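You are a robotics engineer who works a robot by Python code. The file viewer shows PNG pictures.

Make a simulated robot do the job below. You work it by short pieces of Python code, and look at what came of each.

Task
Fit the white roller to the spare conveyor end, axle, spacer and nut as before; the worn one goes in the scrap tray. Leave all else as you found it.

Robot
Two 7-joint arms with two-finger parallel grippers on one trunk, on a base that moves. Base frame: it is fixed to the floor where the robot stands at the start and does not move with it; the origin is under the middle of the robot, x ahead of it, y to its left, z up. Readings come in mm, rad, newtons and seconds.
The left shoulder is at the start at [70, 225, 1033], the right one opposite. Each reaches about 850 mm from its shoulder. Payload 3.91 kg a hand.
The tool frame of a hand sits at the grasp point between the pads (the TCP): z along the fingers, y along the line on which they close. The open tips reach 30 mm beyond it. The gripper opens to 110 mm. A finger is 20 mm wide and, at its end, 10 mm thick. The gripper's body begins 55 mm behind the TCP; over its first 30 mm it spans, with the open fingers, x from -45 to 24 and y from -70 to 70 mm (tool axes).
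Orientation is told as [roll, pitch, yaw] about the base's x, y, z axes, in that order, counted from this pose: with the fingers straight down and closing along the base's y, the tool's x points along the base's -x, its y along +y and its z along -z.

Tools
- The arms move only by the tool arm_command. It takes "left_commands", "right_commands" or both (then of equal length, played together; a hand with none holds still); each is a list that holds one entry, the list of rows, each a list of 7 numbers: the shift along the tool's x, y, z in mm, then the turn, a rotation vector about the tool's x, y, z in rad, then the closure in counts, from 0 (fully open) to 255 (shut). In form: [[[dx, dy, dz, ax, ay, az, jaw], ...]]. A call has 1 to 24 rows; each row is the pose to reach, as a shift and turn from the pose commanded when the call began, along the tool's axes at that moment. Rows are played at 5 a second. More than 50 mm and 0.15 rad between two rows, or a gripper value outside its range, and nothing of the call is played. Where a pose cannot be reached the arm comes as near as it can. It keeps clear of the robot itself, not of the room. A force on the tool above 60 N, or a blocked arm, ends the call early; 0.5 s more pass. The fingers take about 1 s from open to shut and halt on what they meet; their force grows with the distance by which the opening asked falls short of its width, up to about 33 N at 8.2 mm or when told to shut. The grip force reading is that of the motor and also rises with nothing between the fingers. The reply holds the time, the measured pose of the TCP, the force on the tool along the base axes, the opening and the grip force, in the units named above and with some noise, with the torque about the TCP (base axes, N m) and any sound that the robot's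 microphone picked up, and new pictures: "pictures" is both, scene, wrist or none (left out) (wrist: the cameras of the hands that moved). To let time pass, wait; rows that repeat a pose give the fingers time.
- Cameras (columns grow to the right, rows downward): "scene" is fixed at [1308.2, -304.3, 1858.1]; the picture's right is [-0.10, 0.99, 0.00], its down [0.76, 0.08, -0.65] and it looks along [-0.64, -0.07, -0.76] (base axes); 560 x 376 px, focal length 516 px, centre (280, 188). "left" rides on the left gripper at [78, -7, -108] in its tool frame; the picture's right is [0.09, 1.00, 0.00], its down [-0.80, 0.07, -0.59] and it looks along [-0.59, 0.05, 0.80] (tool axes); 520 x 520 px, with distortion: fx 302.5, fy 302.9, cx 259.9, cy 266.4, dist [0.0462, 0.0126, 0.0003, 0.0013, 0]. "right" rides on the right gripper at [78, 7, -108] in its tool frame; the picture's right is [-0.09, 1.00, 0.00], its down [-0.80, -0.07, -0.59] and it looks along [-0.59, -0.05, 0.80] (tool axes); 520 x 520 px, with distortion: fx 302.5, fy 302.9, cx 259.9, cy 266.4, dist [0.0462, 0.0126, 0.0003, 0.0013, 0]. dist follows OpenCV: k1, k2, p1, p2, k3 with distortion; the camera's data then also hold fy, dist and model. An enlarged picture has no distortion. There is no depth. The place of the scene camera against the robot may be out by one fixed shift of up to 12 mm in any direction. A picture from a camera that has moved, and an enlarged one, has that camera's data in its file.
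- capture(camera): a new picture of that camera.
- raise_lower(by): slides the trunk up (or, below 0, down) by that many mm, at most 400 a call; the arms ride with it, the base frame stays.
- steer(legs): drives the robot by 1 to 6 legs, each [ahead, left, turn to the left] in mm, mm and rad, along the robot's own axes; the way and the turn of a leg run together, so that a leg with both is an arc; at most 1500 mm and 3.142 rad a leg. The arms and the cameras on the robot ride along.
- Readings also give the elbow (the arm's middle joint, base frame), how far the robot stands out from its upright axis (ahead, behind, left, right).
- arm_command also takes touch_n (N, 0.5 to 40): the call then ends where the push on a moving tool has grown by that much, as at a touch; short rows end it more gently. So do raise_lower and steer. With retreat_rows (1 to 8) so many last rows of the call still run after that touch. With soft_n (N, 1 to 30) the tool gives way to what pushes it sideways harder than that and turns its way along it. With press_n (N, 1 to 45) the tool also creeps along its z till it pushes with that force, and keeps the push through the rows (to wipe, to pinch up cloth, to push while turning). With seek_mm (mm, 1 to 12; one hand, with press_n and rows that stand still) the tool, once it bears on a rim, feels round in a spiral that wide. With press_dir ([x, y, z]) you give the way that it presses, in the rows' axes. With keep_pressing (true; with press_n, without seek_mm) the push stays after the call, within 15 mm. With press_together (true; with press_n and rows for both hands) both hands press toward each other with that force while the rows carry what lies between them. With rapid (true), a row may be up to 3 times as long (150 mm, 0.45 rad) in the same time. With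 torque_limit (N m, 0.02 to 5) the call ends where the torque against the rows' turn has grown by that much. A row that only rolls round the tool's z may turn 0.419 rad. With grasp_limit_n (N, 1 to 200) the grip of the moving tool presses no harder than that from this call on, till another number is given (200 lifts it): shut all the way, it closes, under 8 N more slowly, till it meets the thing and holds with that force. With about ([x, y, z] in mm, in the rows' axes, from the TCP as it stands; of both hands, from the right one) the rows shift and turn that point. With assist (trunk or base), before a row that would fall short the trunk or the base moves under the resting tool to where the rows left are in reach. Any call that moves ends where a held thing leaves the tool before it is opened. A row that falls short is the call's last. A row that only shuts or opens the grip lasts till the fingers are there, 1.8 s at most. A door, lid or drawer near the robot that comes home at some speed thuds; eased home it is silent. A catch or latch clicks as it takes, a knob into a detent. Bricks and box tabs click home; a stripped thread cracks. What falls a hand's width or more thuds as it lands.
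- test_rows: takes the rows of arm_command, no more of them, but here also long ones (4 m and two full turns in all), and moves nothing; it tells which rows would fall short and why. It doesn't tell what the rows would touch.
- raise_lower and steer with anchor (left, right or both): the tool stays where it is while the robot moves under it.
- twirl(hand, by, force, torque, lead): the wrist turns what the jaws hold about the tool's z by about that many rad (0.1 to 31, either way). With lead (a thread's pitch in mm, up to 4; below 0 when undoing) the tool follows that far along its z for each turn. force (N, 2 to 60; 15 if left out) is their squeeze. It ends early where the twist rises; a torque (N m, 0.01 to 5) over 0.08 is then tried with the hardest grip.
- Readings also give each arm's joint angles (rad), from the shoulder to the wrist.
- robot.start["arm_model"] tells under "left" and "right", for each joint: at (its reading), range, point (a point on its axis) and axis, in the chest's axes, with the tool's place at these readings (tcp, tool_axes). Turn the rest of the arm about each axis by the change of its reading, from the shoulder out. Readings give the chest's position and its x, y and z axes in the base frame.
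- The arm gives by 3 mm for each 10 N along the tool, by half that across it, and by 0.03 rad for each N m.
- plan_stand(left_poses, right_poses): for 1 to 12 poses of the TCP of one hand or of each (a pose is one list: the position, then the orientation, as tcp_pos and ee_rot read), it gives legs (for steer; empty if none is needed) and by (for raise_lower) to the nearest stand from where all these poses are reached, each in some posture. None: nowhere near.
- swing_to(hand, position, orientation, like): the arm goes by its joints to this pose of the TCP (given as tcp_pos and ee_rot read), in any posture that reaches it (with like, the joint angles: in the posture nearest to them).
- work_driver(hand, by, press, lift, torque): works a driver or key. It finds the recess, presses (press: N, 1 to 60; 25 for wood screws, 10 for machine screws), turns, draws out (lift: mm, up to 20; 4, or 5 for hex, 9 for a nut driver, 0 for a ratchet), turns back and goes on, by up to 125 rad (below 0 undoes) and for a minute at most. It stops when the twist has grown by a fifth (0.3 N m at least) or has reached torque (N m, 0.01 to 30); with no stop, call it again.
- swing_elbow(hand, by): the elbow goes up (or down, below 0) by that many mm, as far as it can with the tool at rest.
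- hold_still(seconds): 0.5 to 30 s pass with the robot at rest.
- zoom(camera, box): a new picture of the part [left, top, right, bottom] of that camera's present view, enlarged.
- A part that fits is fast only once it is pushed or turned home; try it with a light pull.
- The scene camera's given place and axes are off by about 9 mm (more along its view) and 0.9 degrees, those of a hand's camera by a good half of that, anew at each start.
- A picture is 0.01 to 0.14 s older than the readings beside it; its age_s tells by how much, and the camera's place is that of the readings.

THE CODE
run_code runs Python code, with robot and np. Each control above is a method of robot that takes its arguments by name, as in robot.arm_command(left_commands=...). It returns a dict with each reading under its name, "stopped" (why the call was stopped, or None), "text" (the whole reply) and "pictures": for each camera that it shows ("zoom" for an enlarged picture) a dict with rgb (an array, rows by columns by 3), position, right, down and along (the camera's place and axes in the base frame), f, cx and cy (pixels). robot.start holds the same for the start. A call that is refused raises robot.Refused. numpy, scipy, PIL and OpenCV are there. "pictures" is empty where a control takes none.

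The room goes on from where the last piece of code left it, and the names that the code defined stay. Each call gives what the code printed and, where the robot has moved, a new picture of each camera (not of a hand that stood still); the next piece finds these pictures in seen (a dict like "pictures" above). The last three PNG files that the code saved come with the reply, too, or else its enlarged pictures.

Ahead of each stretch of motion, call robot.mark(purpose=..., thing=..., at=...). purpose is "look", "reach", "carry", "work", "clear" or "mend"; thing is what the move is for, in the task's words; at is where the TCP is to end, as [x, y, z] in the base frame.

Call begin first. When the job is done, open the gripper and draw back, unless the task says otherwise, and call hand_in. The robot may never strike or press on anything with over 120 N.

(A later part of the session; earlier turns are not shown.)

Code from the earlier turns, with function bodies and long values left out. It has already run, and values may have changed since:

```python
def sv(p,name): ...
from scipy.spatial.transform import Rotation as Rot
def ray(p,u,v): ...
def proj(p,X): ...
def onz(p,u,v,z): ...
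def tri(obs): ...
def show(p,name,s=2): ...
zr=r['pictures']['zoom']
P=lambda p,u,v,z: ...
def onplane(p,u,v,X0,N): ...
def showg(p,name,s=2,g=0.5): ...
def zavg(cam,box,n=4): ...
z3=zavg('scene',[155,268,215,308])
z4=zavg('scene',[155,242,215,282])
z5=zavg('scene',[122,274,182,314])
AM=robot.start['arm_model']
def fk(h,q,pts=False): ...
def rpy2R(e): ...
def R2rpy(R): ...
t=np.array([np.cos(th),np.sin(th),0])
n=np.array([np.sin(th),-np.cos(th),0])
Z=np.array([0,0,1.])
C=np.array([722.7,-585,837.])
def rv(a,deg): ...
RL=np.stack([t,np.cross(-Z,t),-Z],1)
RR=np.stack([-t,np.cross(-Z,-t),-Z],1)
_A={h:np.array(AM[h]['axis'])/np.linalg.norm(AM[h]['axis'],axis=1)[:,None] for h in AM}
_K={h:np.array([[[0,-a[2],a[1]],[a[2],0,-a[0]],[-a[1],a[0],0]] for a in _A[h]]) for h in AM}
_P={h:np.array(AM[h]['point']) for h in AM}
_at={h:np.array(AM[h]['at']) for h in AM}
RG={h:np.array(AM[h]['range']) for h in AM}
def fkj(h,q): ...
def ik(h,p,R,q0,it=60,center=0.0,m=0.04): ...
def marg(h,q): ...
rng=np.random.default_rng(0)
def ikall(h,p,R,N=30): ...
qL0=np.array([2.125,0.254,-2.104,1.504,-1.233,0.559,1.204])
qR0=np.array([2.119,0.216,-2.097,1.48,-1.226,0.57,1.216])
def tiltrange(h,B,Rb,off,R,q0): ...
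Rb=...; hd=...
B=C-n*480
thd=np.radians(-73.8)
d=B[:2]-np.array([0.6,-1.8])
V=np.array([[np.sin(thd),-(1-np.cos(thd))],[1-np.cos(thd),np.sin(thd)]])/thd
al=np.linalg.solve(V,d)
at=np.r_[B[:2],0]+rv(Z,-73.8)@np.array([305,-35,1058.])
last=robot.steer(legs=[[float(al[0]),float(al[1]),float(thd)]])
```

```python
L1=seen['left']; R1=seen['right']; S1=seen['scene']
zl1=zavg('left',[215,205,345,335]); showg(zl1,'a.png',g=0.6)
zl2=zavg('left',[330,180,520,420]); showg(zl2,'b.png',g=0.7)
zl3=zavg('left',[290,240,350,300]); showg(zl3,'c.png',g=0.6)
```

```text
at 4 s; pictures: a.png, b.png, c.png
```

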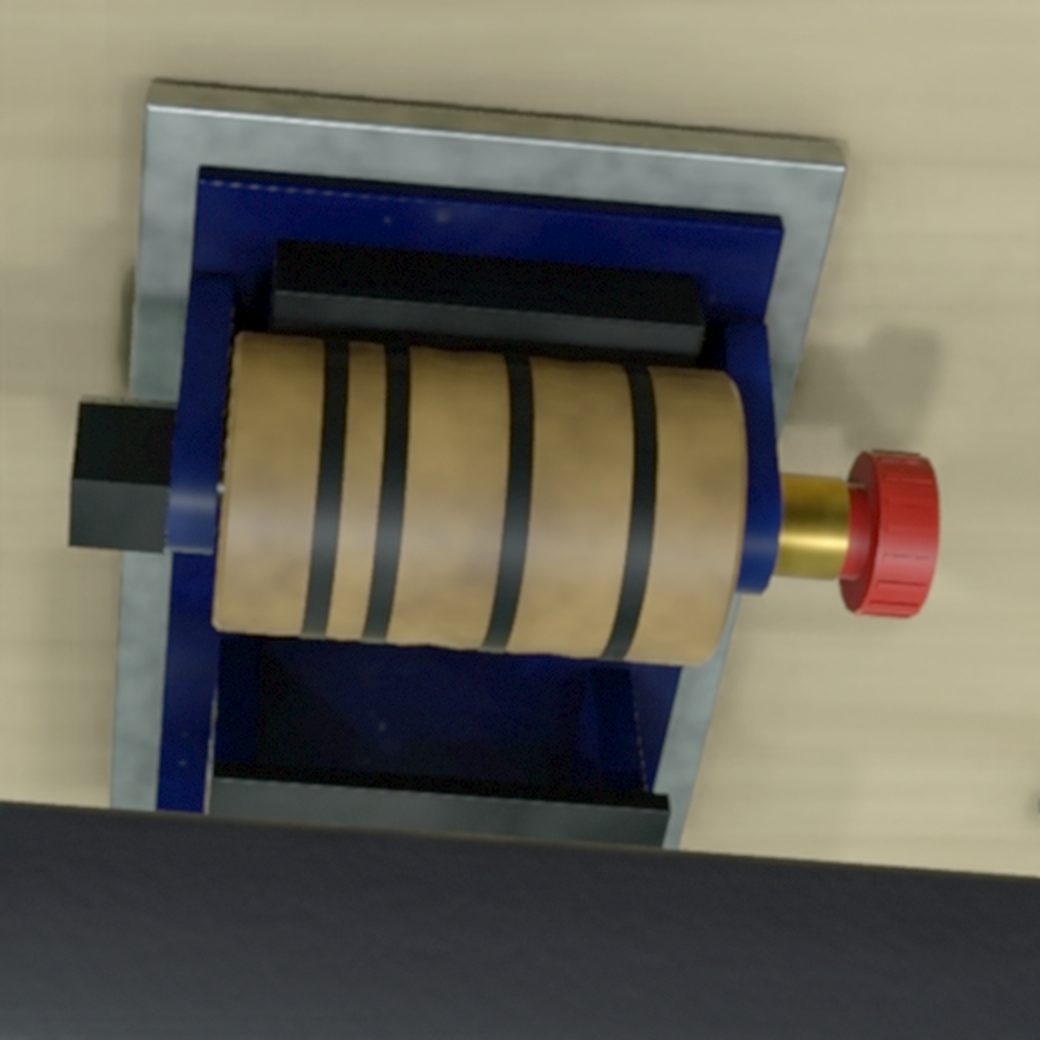

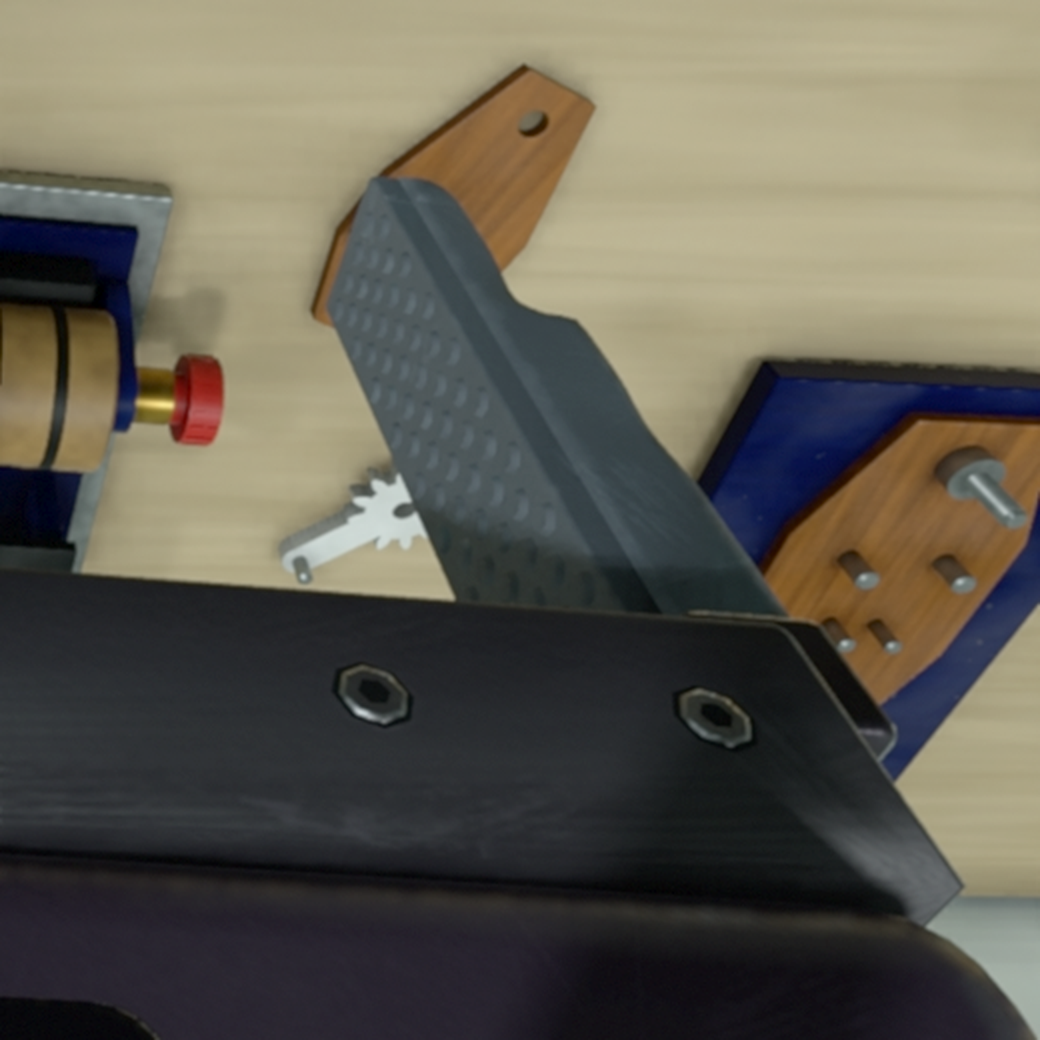

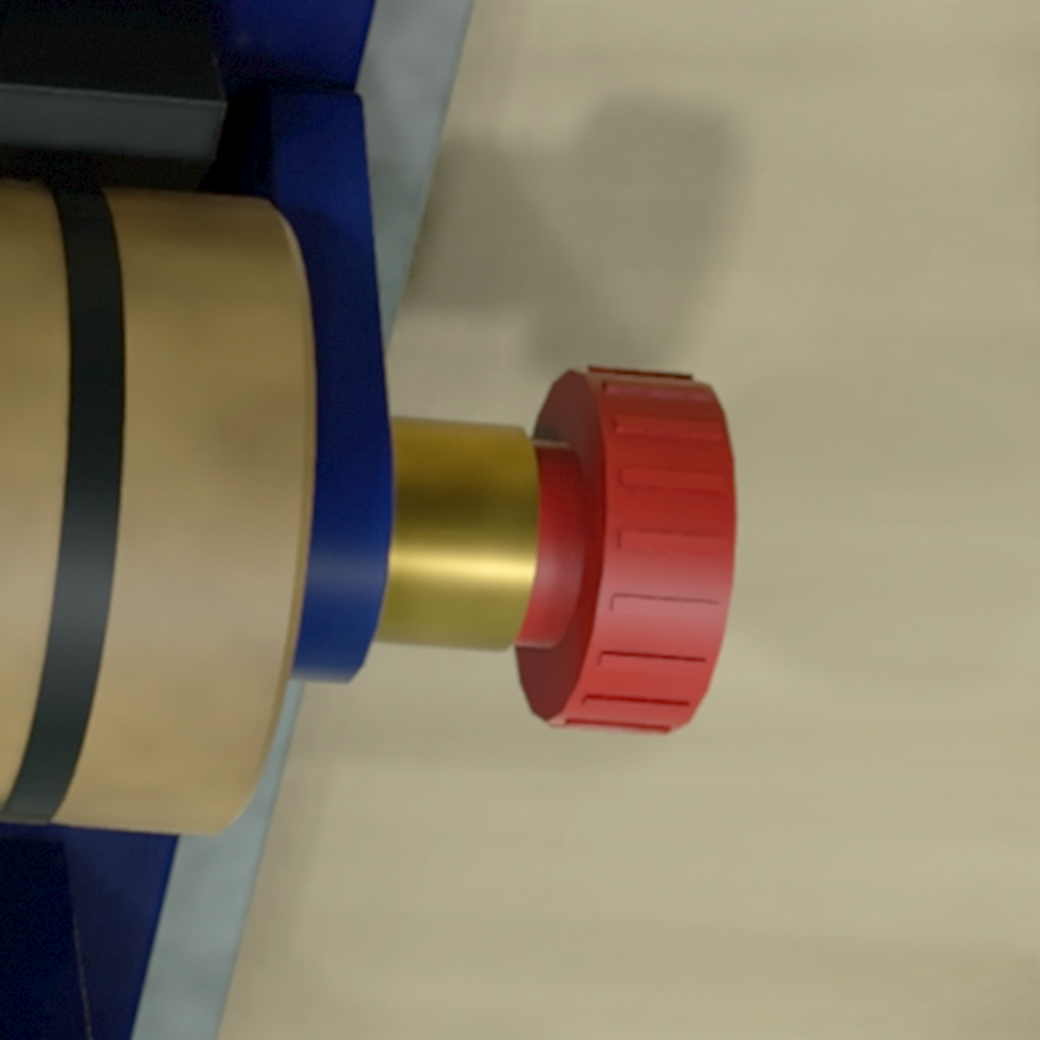

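```python
H=lambda p,u,v:(p,u/2,v/2)
for nm,obs in dict(A=[H(z4,932,275),H(zl1,148,105),H(zr,798,710)],A2=[H(zl1,148,105),H(zr,798,710)],A3=[H(z4,932,275),H(zl1,148,105)],B=[H(z3,1019,609),H(zl1,843,168)],a=[H(z4,856,321),H(zl1,200,181)],b=[H(z3,924,529),H(zl1,782,230)],
   rail1=[H(z4,768,351),H(zl1,274,293)],rail2=[H(z3,814,371),H(zl1,703,325)],belt=[H(z5,745,228),H(zl1,668,811)]).items():
    X,e=tri(obs); print(nm,X,e,np.array([t,n,Z])@(X-C))
```

```text
A [ 650.529 -550.531  801.508] [2.9, 4.0, 2.7] [-59.689 -53.235 -35.492]
A2 [ 646.416 -546.297  808.647] [1.2, 1.2] [-62.457 -58.449 -28.353]
A3 [ 647.454 -554.121  792.702] [0.8, 0.8] [-63.644 -50.646 -44.298]
B [ 763.557 -520.819  795.62 ] [0.0, 0.0] [ 57.141 -50.234 -41.38 ]
a [ 659.602 -560.993  799.736] [0.7, 0.7] [-53.895 -40.657 -37.264]
b [ 757.009 -533.12   801.216] [0.1, 0.1] [ 47.421 -40.248 -35.784]
rail1 [ 675.823 -567.066  817.394] [0.5, 0.5] [-40.012 -30.3   -19.606]
rail2 [ 746.136 -546.796  817.959] [0.2, 0.2] [ 33.164 -30.149 -19.041]
belt [ 769.979 -619.695  855.464] [0.6, 0.6] [35.722 46.508 18.464]
at 4 s; pictures: none, as the robot has not moved
```

```python
from scipy.spatial.transform import Slerp
W=np.stack([t,n,Z],1)   # note: left-handed triple, only for coordinates
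C=np.array([722.7,-585,837.])-3.2*t+2*n
def w2b(a,b,c): return C+a*t+b*n+c*Z
def b2w(X): return W.T@(np.array(X)-C)
def pose(r,h): return np.array(r[h+'_tcp_pos'],float),rpy2R(r[h+'_ee_rot'])
cmd={h:pose(last,h) for h in ('left','right')}; jaw={'left':0,'right':0}
def J(w): return float(np.clip(255*(1-w/110.),0,255))
def rowof(h,p,R,j):
    p0,R0_=cmd[h]; return [*map(float,R0_.T@(p-p0)),*map(float,Rot.from_matrix(R0_.T@R).as_rotvec()),float(j)]
def path(h,wps,step=45,astep=0.14):
    # wps: list of (p,R,jaw[,nrows])
    p0,Ra=cmd[h]; j0=jaw[h]; out=[]
    for w in wps:
        p,R,j=w[:3]; p=p0 if p is None else np.array(p,float); R=Ra if R is None else R; j=j0 if j is None else j
        dv=Rot.from_matrix(Ra.T@R).as_rotvec()
        k=max(1,int(np.ceil(max(np.linalg.norm(p-p0)/step,np.linalg.norm(dv)/astep)-1e-6)))
        if len(w)>3: k=max(k,w[3])
        for i in range(1,k+1): out.append((p0+(p-p0)*i/k,Ra@Rot.from_rotvec(dv*i/k).as_matrix(),j))
        p0,Ra,j0=p,R,j
    return out
def RRo(tilt,lean): return rv(t,tilt)@rv(n,lean)@RR
def RLo(tilt,lean=0): return rv(t,tilt)@rv(n,-lean)@RL
print(W.T@RRo(0,25)[:,2],W.T@RLo(0,25)[:,2])
Rpre=RRo(-10,35); ppre=w2b(-170,-60,190)
print(ppre,R2rpy(Rpre))
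pp=path('right',[(ppre,Rpre,0),(w2b(-70,-8,15),RRo(-30,25),0)])
print(len(pp))
print(robot.test_rows(right_commands=[[rowof('right',*x) for x in pp]])['text'])
def chest(r): return np.array(r['chest position']),np.array(r['chest axes']).T
cp,cR=chest(last)
for p,R in ((ppre,Rpre),(w2b(-70,-8,15),RRo(-30,25)),(w2b(-170,-8,15),RRo(-30,25))):
    print('--')
    for q in ikall('right',cR.T@(p-cp),cR.T@R): print(q,round(marg('right',q),2),fkj('right',q)[2][3])
```

```text
[ 0.423 -0.    -0.906] [-0.423  0.    -0.906]
[ 540.196 -577.624 1027.   ] [-0.212 -0.6    0.404]
18
every row is in reach
--
[ 2.263  1.186 -1.638  2.038 -1.292  0.727  1.09 ] 0.17 [ 168.772 -493.635   83.992]
[-0.143  2.118  0.585  2.097 -0.772  0.882  1.266] 0.42 [ 106.764 -473.407  162.775]
--
[ 0.216 -0.104 -0.362  2.232  0.696 -1.917 -1.923] 0.09 [ 149.844 -185.611 -285.836]
[-0.801  2.391  0.798  2.241 -0.545 -0.094  1.281] 0.17 [ 241.014 -417.118  151.139]
[ 1.601  0.941 -1.49   2.204 -1.053 -0.239  1.083] 0.31 [ 259.837 -453.848    8.999]
--
[-0.538  2.107  0.463  2.264 -0.523  0.053  0.985] 0.25 [ 164.592 -476.365  130.536]
[ 1.461  1.276 -1.341  2.229 -1.033 -0.075  0.811] 0.28 [ 172.753 -504.64    -5.621]
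at 4 s; pictures: scene
```

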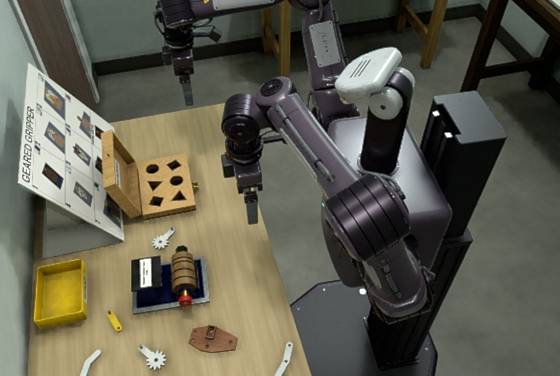

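```python
log=[]
def brief(r,hs=('left','right')):
    s='t=%.1f stopped=%s'%(r['t'],r['stopped'])
    for h in hs:
        if h+'_tcp_pos' in r:
            s+='\n %s w=%s F=%s M=%s grip %.1f/%.1f q=%s'%(h,b2w(r[h+'_tcp_pos']).round(1),(W.T@np.array(r[h+'_ft_force'])).round(1),(W.T@np.array(r[h+'_torque'])).round(2),r[h+'_grip_width'],r[h+'_grasp_force'],np.array(r[h+'_joint angles']).round(2))
    known=('left_','right_','t:','trunk','robot x','stands','chest')
    for l in r['text'].split('\n'):
        if l and not l.startswith(known): s+='\n  | '+l
    print(s)
def play(L=None,R=None,quiet=False,**kw):
    global last
    ps={h:p for h,p in (('left',L),('right',R)) if p}
    N=max(len(p) for p in ps.values())
    for h in ps: ps[h]=ps[h]+[ps[h][-1]]*(N-len(ps[h]))
    for s in range(0,N,24):
        a={h+'_commands':[[rowof(h,*x) for x in p[s:s+24]]] for h,p in ps.items()}
        r=robot.arm_command(**a,**kw); last=r; log.append(r)
        for h,p in ps.items():
            e=p[s:s+24][-1]; jaw[h]=e[2]; m=pose(r,h)
            off=np.linalg.norm(m[0]-e[0]); ang=np.linalg.norm(Rot.from_matrix(m[1].T@e[1]).as_rotvec())
            if r['stopped'] or off>8 or ang>0.06:
                cmd[h]=m; print('resync',h,round(off,1),round(ang,3))
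            else: cmd[h]=(e[0],e[1])
        if r['stopped']: break
    if not quiet or r['stopped']: brief(r,tuple(ps))
    return r
def go(h,*wps,step=45,astep=0.14,**kw):
    p=path(h,wps,step,astep); return play(L=p,**kw) if h=='left' else play(R=p,**kw)
def snap(cam,box=None,k=3):
    rs=[(robot.zoom(camera=cam,box=[float(b) for b in box]) if box is not None else robot.capture(camera=cam)) for i in range(k)]
    ps=[r['pictures']['zoom' if box is not None else cam] for r in rs]
    p=dict(ps[-1]); p['rgb']=np.mean([q['rgb'] for q in ps],0).astype(np.uint8)
    for key in ('position','right','down','along'): p[key]=np.mean([q[key] for q in ps],0)
    p['cam']=cam; return p
def zat(cam,X,half,k=3):
    p=robot.capture(camera=cam)['pictures'][cam]; u,v=proj(p,X)[0]
    Hh,Ww=p['rgb'].shape[:2]; hx=half*Ww/Hh
    u=np.clip(u,hx,Ww-hx); v=np.clip(v,half,Hh-half)
    return snap(cam,[u-hx,v-half,u+hx,v+half],k)
robot.mark(purpose='reach',thing='axle',at=ppre.tolist())
r=go('right',(ppre,Rpre,0))
print(r['right_ee_rot'],R2rpy(Rpre))
print(robot.capture(camera='right')['text'])
```

```text
t=7.3 stopped=None
 right w=[-170.3  -59.9  189.9] F=[ 0.5 -0.9  0.9] M=[0.   0.   0.02] grip 110.2/0.0 q=[-0.06  2.16  0.48  2.12 -0.67  0.89  1.31]
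  | right joints allow a turn about the tool's z of: [1.745, -4.538]
[-0.215, -0.603, 0.408] [-0.212 -0.6    0.404]
taken
at 7 s; pictures: scene, right
```

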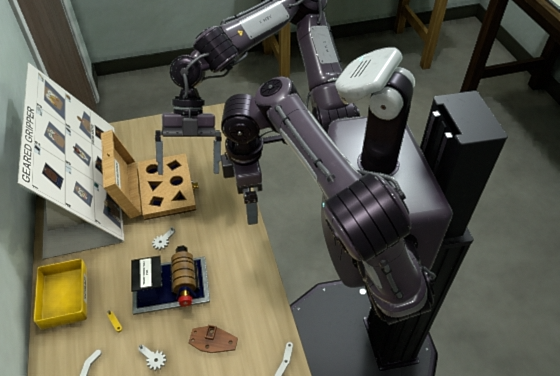

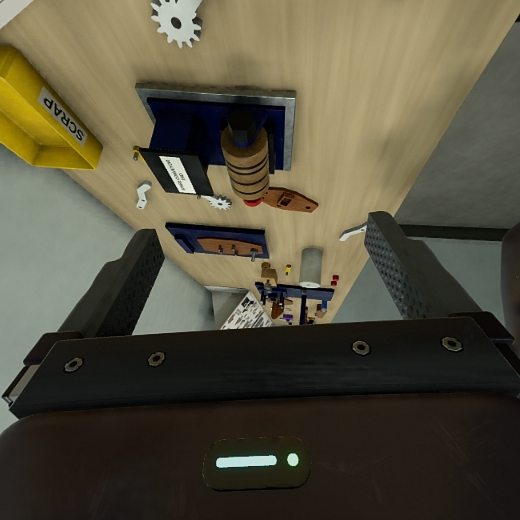

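```python
R2=snap('right'); zr2=snap('right',[245,230,355,340]); showg(zr2,'a.png',g=0.7)
zr3=snap('right',[130,60,310,240]); showg(zr3,'b.png',g=0.55)
zr4=snap('right',[205,85,285,165]); showg(zr4,'c.png',g=0.5)
for uv in [(311,254),(337,283),(288,268),(268,270),(345,238),(318,205)]: print(uv,b2w(onz(R2,*uv,788)))
```

```text
(311, 254) [ 438.3   -117.165  -49.   ]
(337, 283) [ 680.899 -222.021  -49.   ]
(288, 268) [573.052 -60.31  -49.   ]
(268, 270) [613.587   2.206 -49.   ]
(345, 238) [ 322.924 -180.143  -49.   ]
(318, 205) [ 191.451 -108.219  -49.   ]
at 7 s; pictures: a.png, b.png, c.png
```

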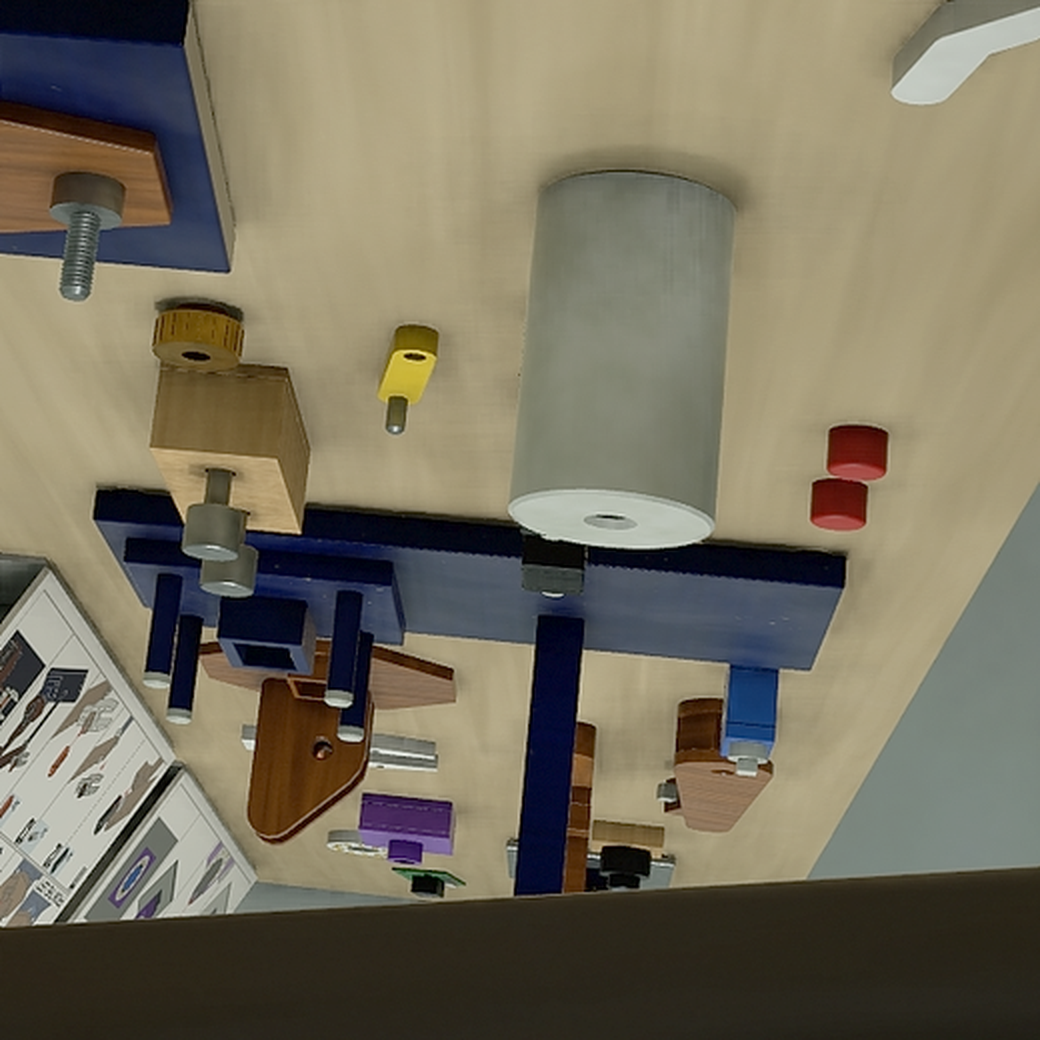

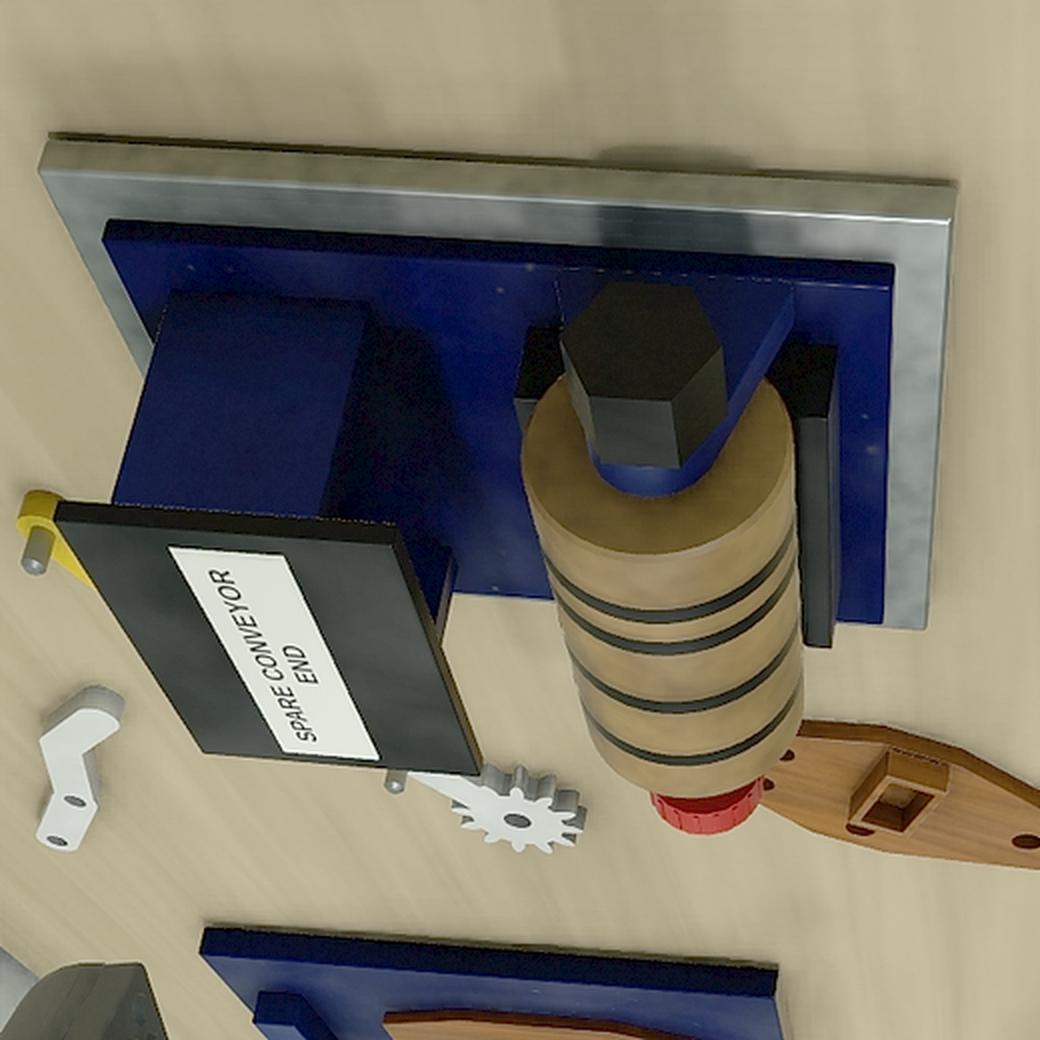

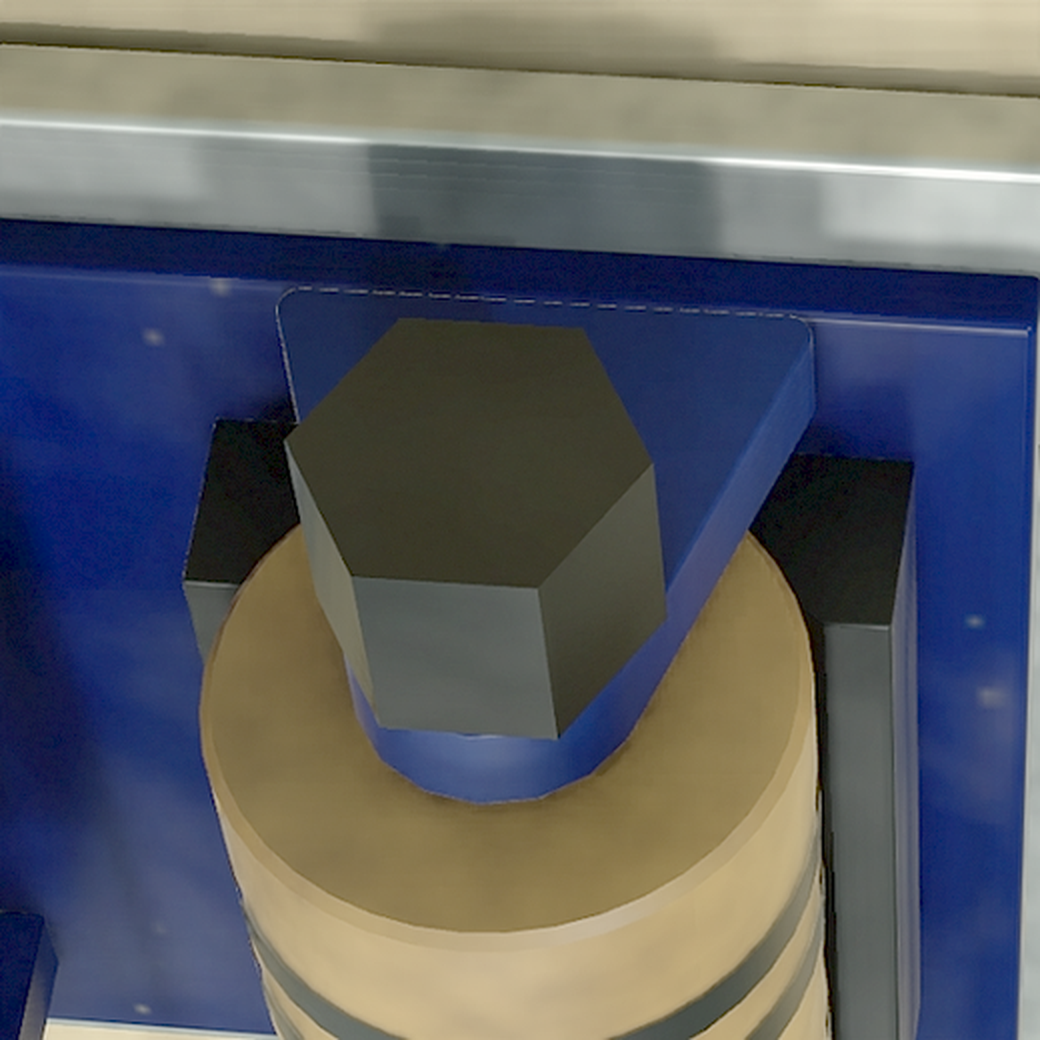

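```python
L1=snap('left'); zl1=snap('left',[215,205,345,335])
fl1=snap('left',[110,185,180,255]); fl2=snap('left',[340,205,410,275])
fr1=snap('right',[115,210,185,280]); fr2=snap('right',[345,195,415,265])
pL=w2b(95,-65,135); RLp=RLo(-25)
cp,cR=chest(last); q,e=ik('left',cR.T@(pL-cp),cR.T@RLp,qL0,center=.3); print(q,e)
robot.mark(purpose='reach',thing='nut',at=pL.tolist())
last=robot.swing_to(hand='left',position=pL.tolist(),orientation=R2rpy(RLp).tolist(),like=q.tolist()); brief(last)
cmd['left']=(pL,RLp); print(last['left_ee_rot'],R2rpy(RLp),last['chest position'])
```

```text
[ 2.528  0.571 -1.865  2.222 -1.307  0.344  1.639] 1.5127792914978353e-05
t=13.4 stopped=None
 left w=[ 94.2 -65.6 137.5] F=[-1.3  0.4  0. ] M=[-0.    0.01 -0.01] grip 110.2/0.0 q=[ 2.6   0.56 -1.92  2.24 -1.25  0.38  1.65]
 right w=[-170.3  -59.7  190. ] F=[0.4 0.1 0.4] M=[-0.02 -0.03  0.  ] grip 110.2/0.1 q=[-0.06  2.16  0.48  2.12 -0.68  0.9   1.31]
[0.435, 0.004, -2.865] [ 0.436  0.    -2.859] [592.1, -131.5, 1033.4]
at 13 s; pictures: scene, left, 066_zoom.png, 067_zoom.png, 068_zoom.png
```

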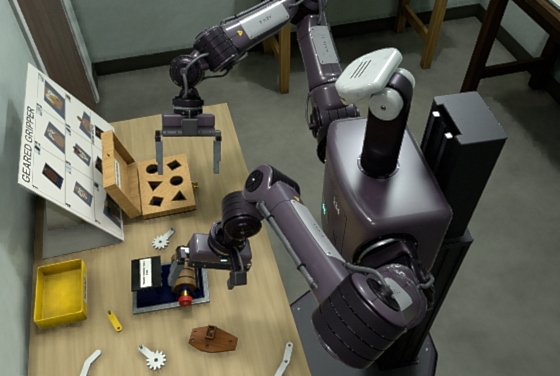

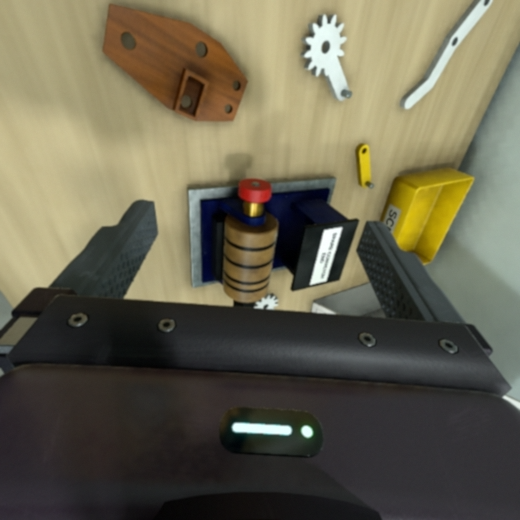

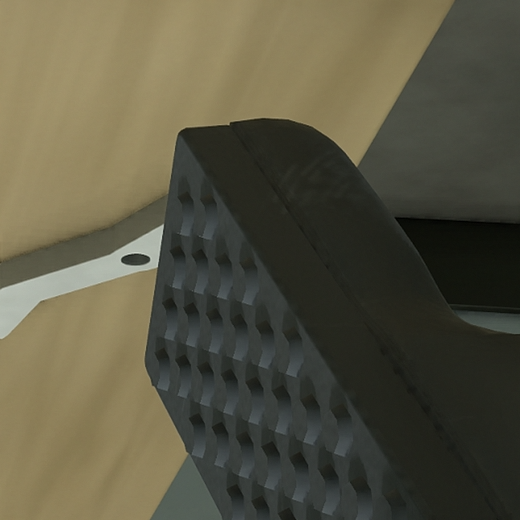

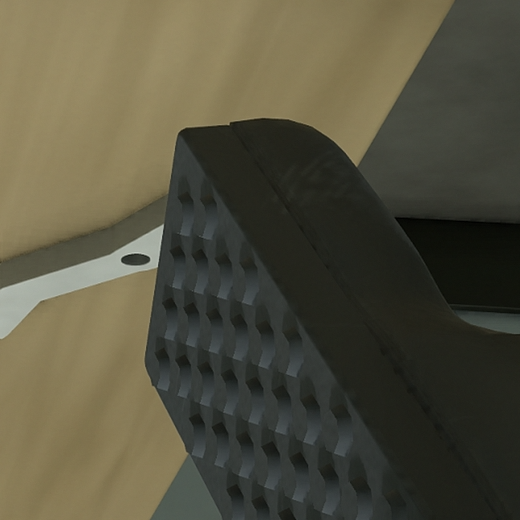

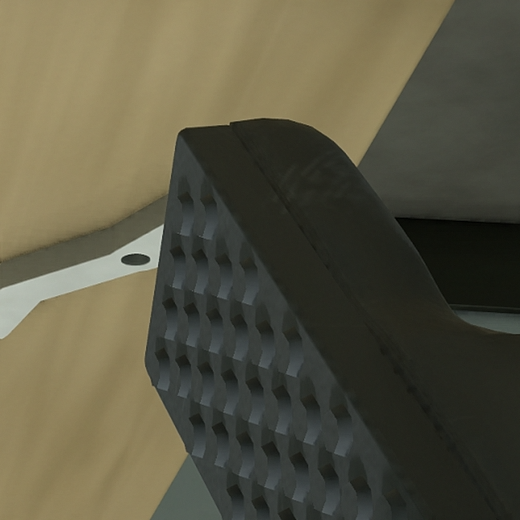

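```python
L2=snap('left'); zl4=snap('left',[180,150,365,335]); showg(zl4,'a.png',g=0.55)
zl5=snap('left',[220,170,290,240]); showg(zl5,'b.png',g=0.55)
m=np.vstack([np.hstack([fl1['rgb'],fl2['rgb']]),np.hstack([fr1['rgb'],fr2['rgb']])]); showg({'rgb':m},'c.png',s=1,g=0.6)
print(robot.capture(camera='left').keys())
```

```text
dict_keys(['stopped', 'text', 'taken', 'pictures'])
at 13 s; pictures: a.png, b.png, c.png
```

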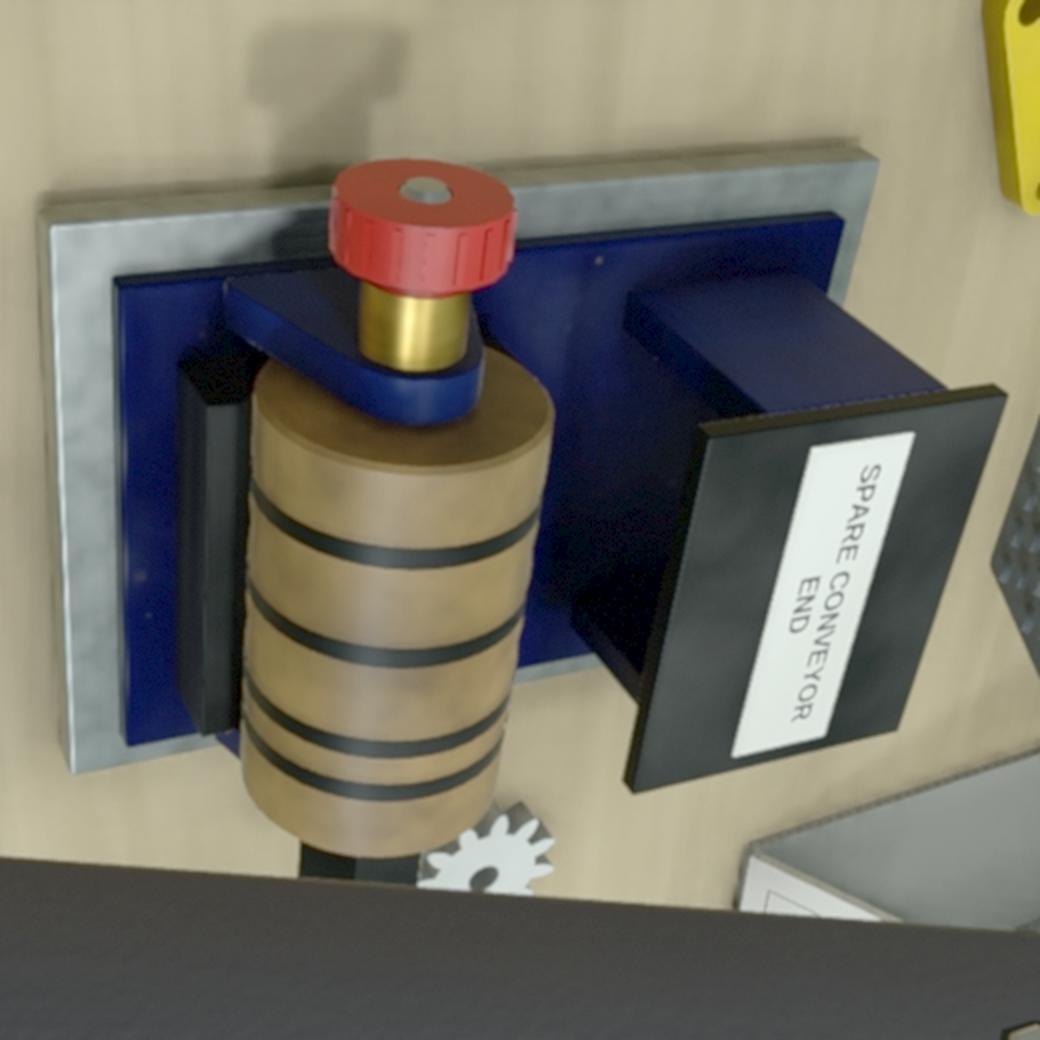

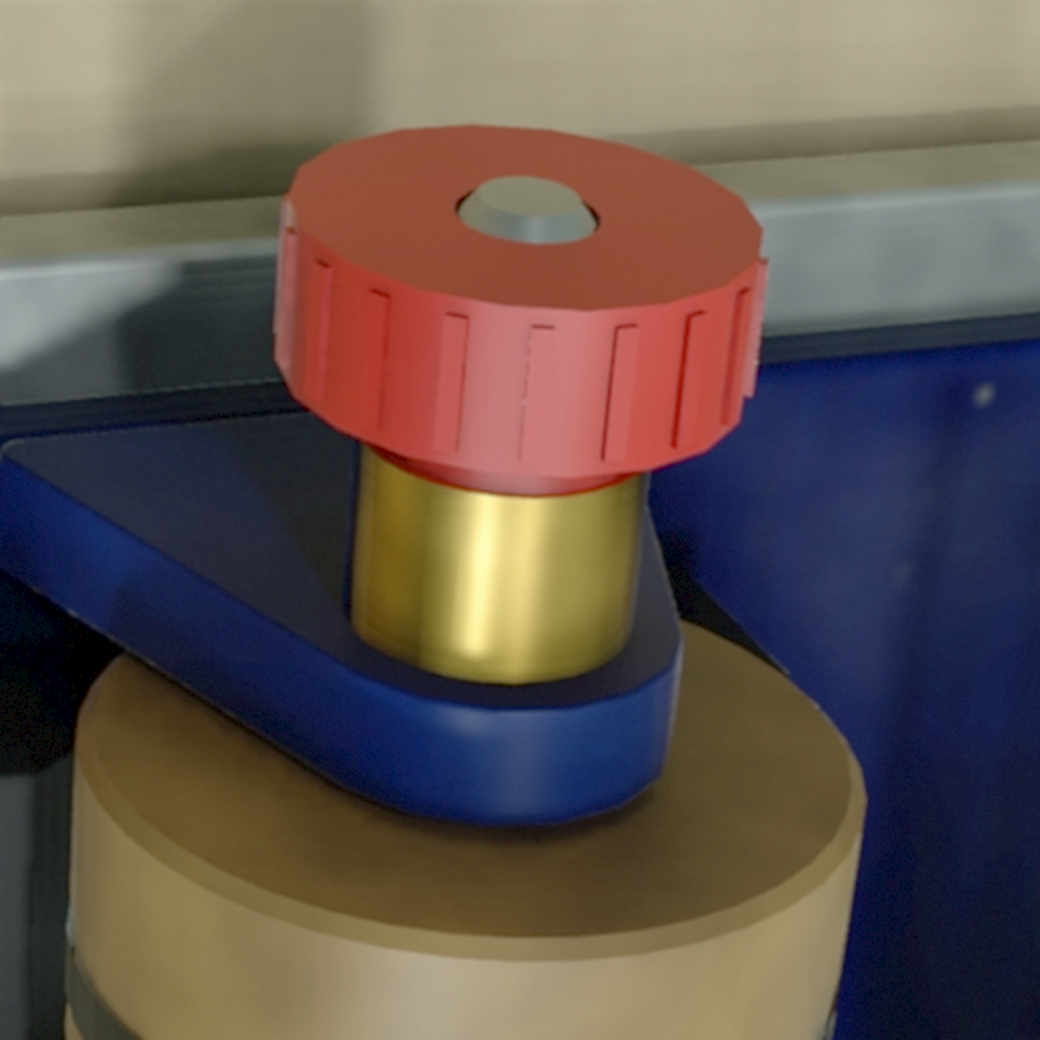

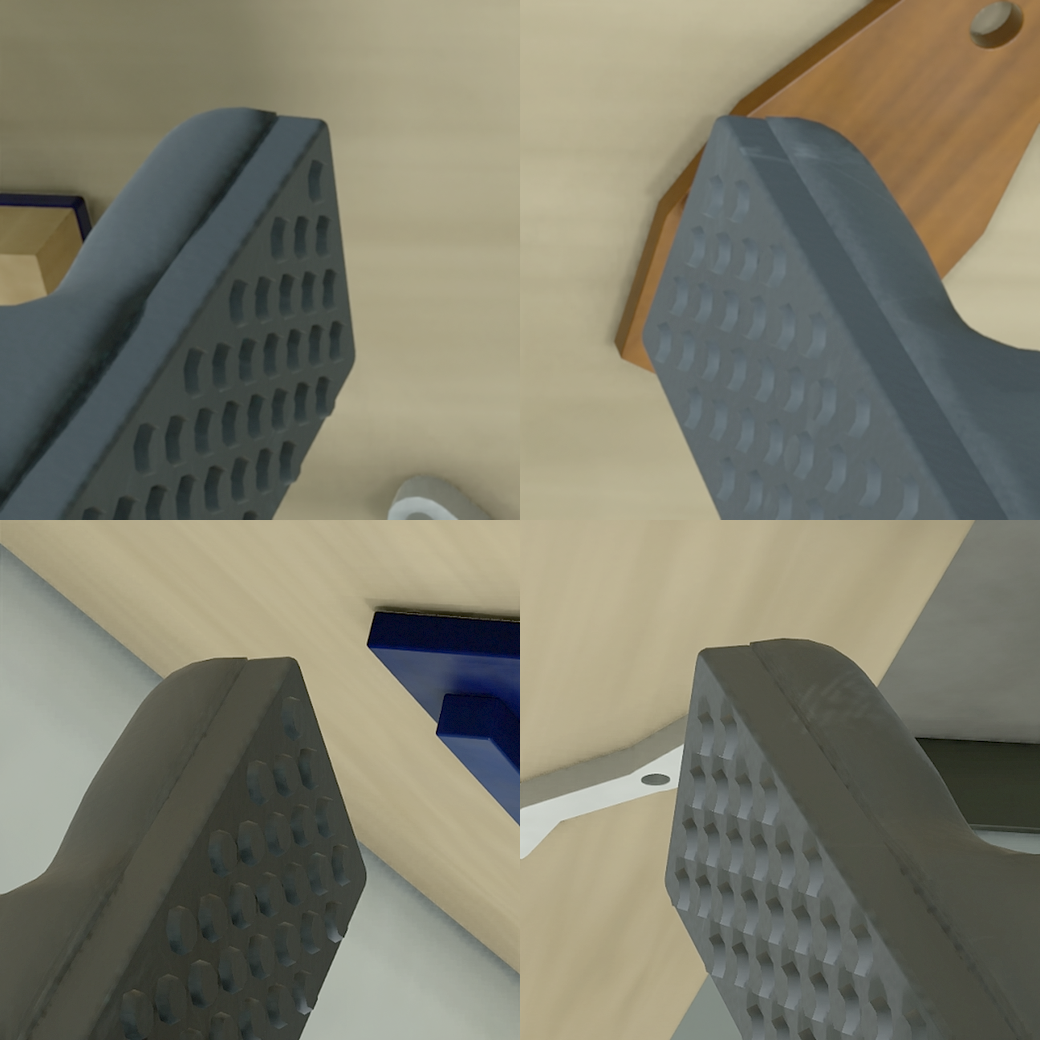

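```python
def camR(p):
    M=np.stack([p['right'],p['down'],p['along']],1); U,_,Vt=np.linalg.svd(M); return U@Vt
NOM={}
for h in ('left','right'):
    prs=[(robot.start,robot.start['pictures'][h]),(last,snap(h))]
    ps=[];Rs=[]
    for r_,p_ in prs:
        tp,tR=pose(r_,h); ps.append(tR.T@(p_['position']-tp)); Rs.append(tR.T@camR(p_))
    print(h,ps,Rs[0].T,Rs[1].T)
    NOM[h]=(np.mean(ps,0),Rot.from_matrix(Rs).mean().as_matrix())
print([robot.capture(camera='left')['pictures']['left']['position'] for i in range(4)])
```

```text
left [array([  77.417,   -8.306, -108.339]), array([  77.937,   -6.897, -106.074])] [[ 0.087  0.996  0.001]
 [-0.801  0.071 -0.595]
 [-0.593  0.052  0.804]] [[ 0.091  0.996  0.   ]
 [-0.8    0.073 -0.595]
 [-0.592  0.054  0.804]]
right [array([  78.701,    8.397, -109.205]), array([  78.158,    6.707, -109.121])] [[-0.088  0.996  0.002]
 [-0.801 -0.07  -0.595]
 [-0.592 -0.054  0.804]] [[-0.09   0.996  0.   ]
 [-0.8   -0.072 -0.595]
 [-0.593 -0.054  0.804]]
[array([ 853. , -428.3, 1068.1]), array([ 853. , -428.3, 1068.1]), array([ 853. , -428.3, 1068.1]), array([ 853. , -428.3, 1068.1])]
at 13 s; pictures: none, as the robot has not moved
```

```python
for i in range(3):
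    last=robot.hold_still(seconds=0.5)
    for h in ('left','right'):
        p_=robot.capture(camera=h)['pictures'][h]; tp,tR=pose(last,h)
        print(h,b2w(tp),last[h+'_ee_rot'],b2w(p_['position']),p_['along'],tR.T@(p_['position']-tp),last[h+'_ft_force'])
    print(last['robot x, y, heading'],last['chest position'])
```

```text
left [ 94.361 -65.592 137.5  ] [0.435, 0.004, -2.865] [ 172.14  -116.098  231.1  ] [-0.461 -0.534 -0.709] [  77.841   -6.922 -106.086] [1.1, -0.3, -0.2]
right [-170.225  -59.57   190.   ] [-0.214, -0.6, 0.405] [-296.808  -74.061  232.7  ] [ 0.939  0.16  -0.304] [  78.125    6.802 -109.118] [-0.9, 0.3, 0.9]
[589.2, -129.8, -1.3] [592.1, -131.5, 1033.4]
left [ 94.265 -65.62  137.5  ] [0.435, 0.004, -2.865] [ 172.112 -116.002  231.   ] [-0.461 -0.533 -0.709] [  77.909   -6.852 -105.943] [0.2, 0.1, 0.1]
right [-170.225  -59.57   190.   ] [-0.214, -0.6, 0.405] [-296.808  -74.061  232.7  ] [ 0.939  0.16  -0.304] [  78.125    6.802 -109.118] [0.7, 0.1, 0.0]
[589.2, -129.8, -1.3] [592.2, -131.5, 1033.4]
left [ 94.265 -65.62  137.4  ] [0.435, 0.004, -2.865] [ 172.112 -116.002  231.   ] [-0.461 -0.533 -0.709] [  77.91    -6.81  -106.034] [-0.7, 0.0, -0.5]
right [-170.225  -59.57   190.   ] [-0.214, -0.6, 0.405] [-296.808  -74.061  232.7  ] [ 0.939  0.16  -0.304] [  78.125    6.802 -109.118] [0.0, 0.1, 0.4]
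[589.2, -129.8, -1.3] [592.2, -131.5, 1033.4]
at 15 s; pictures: scene
```

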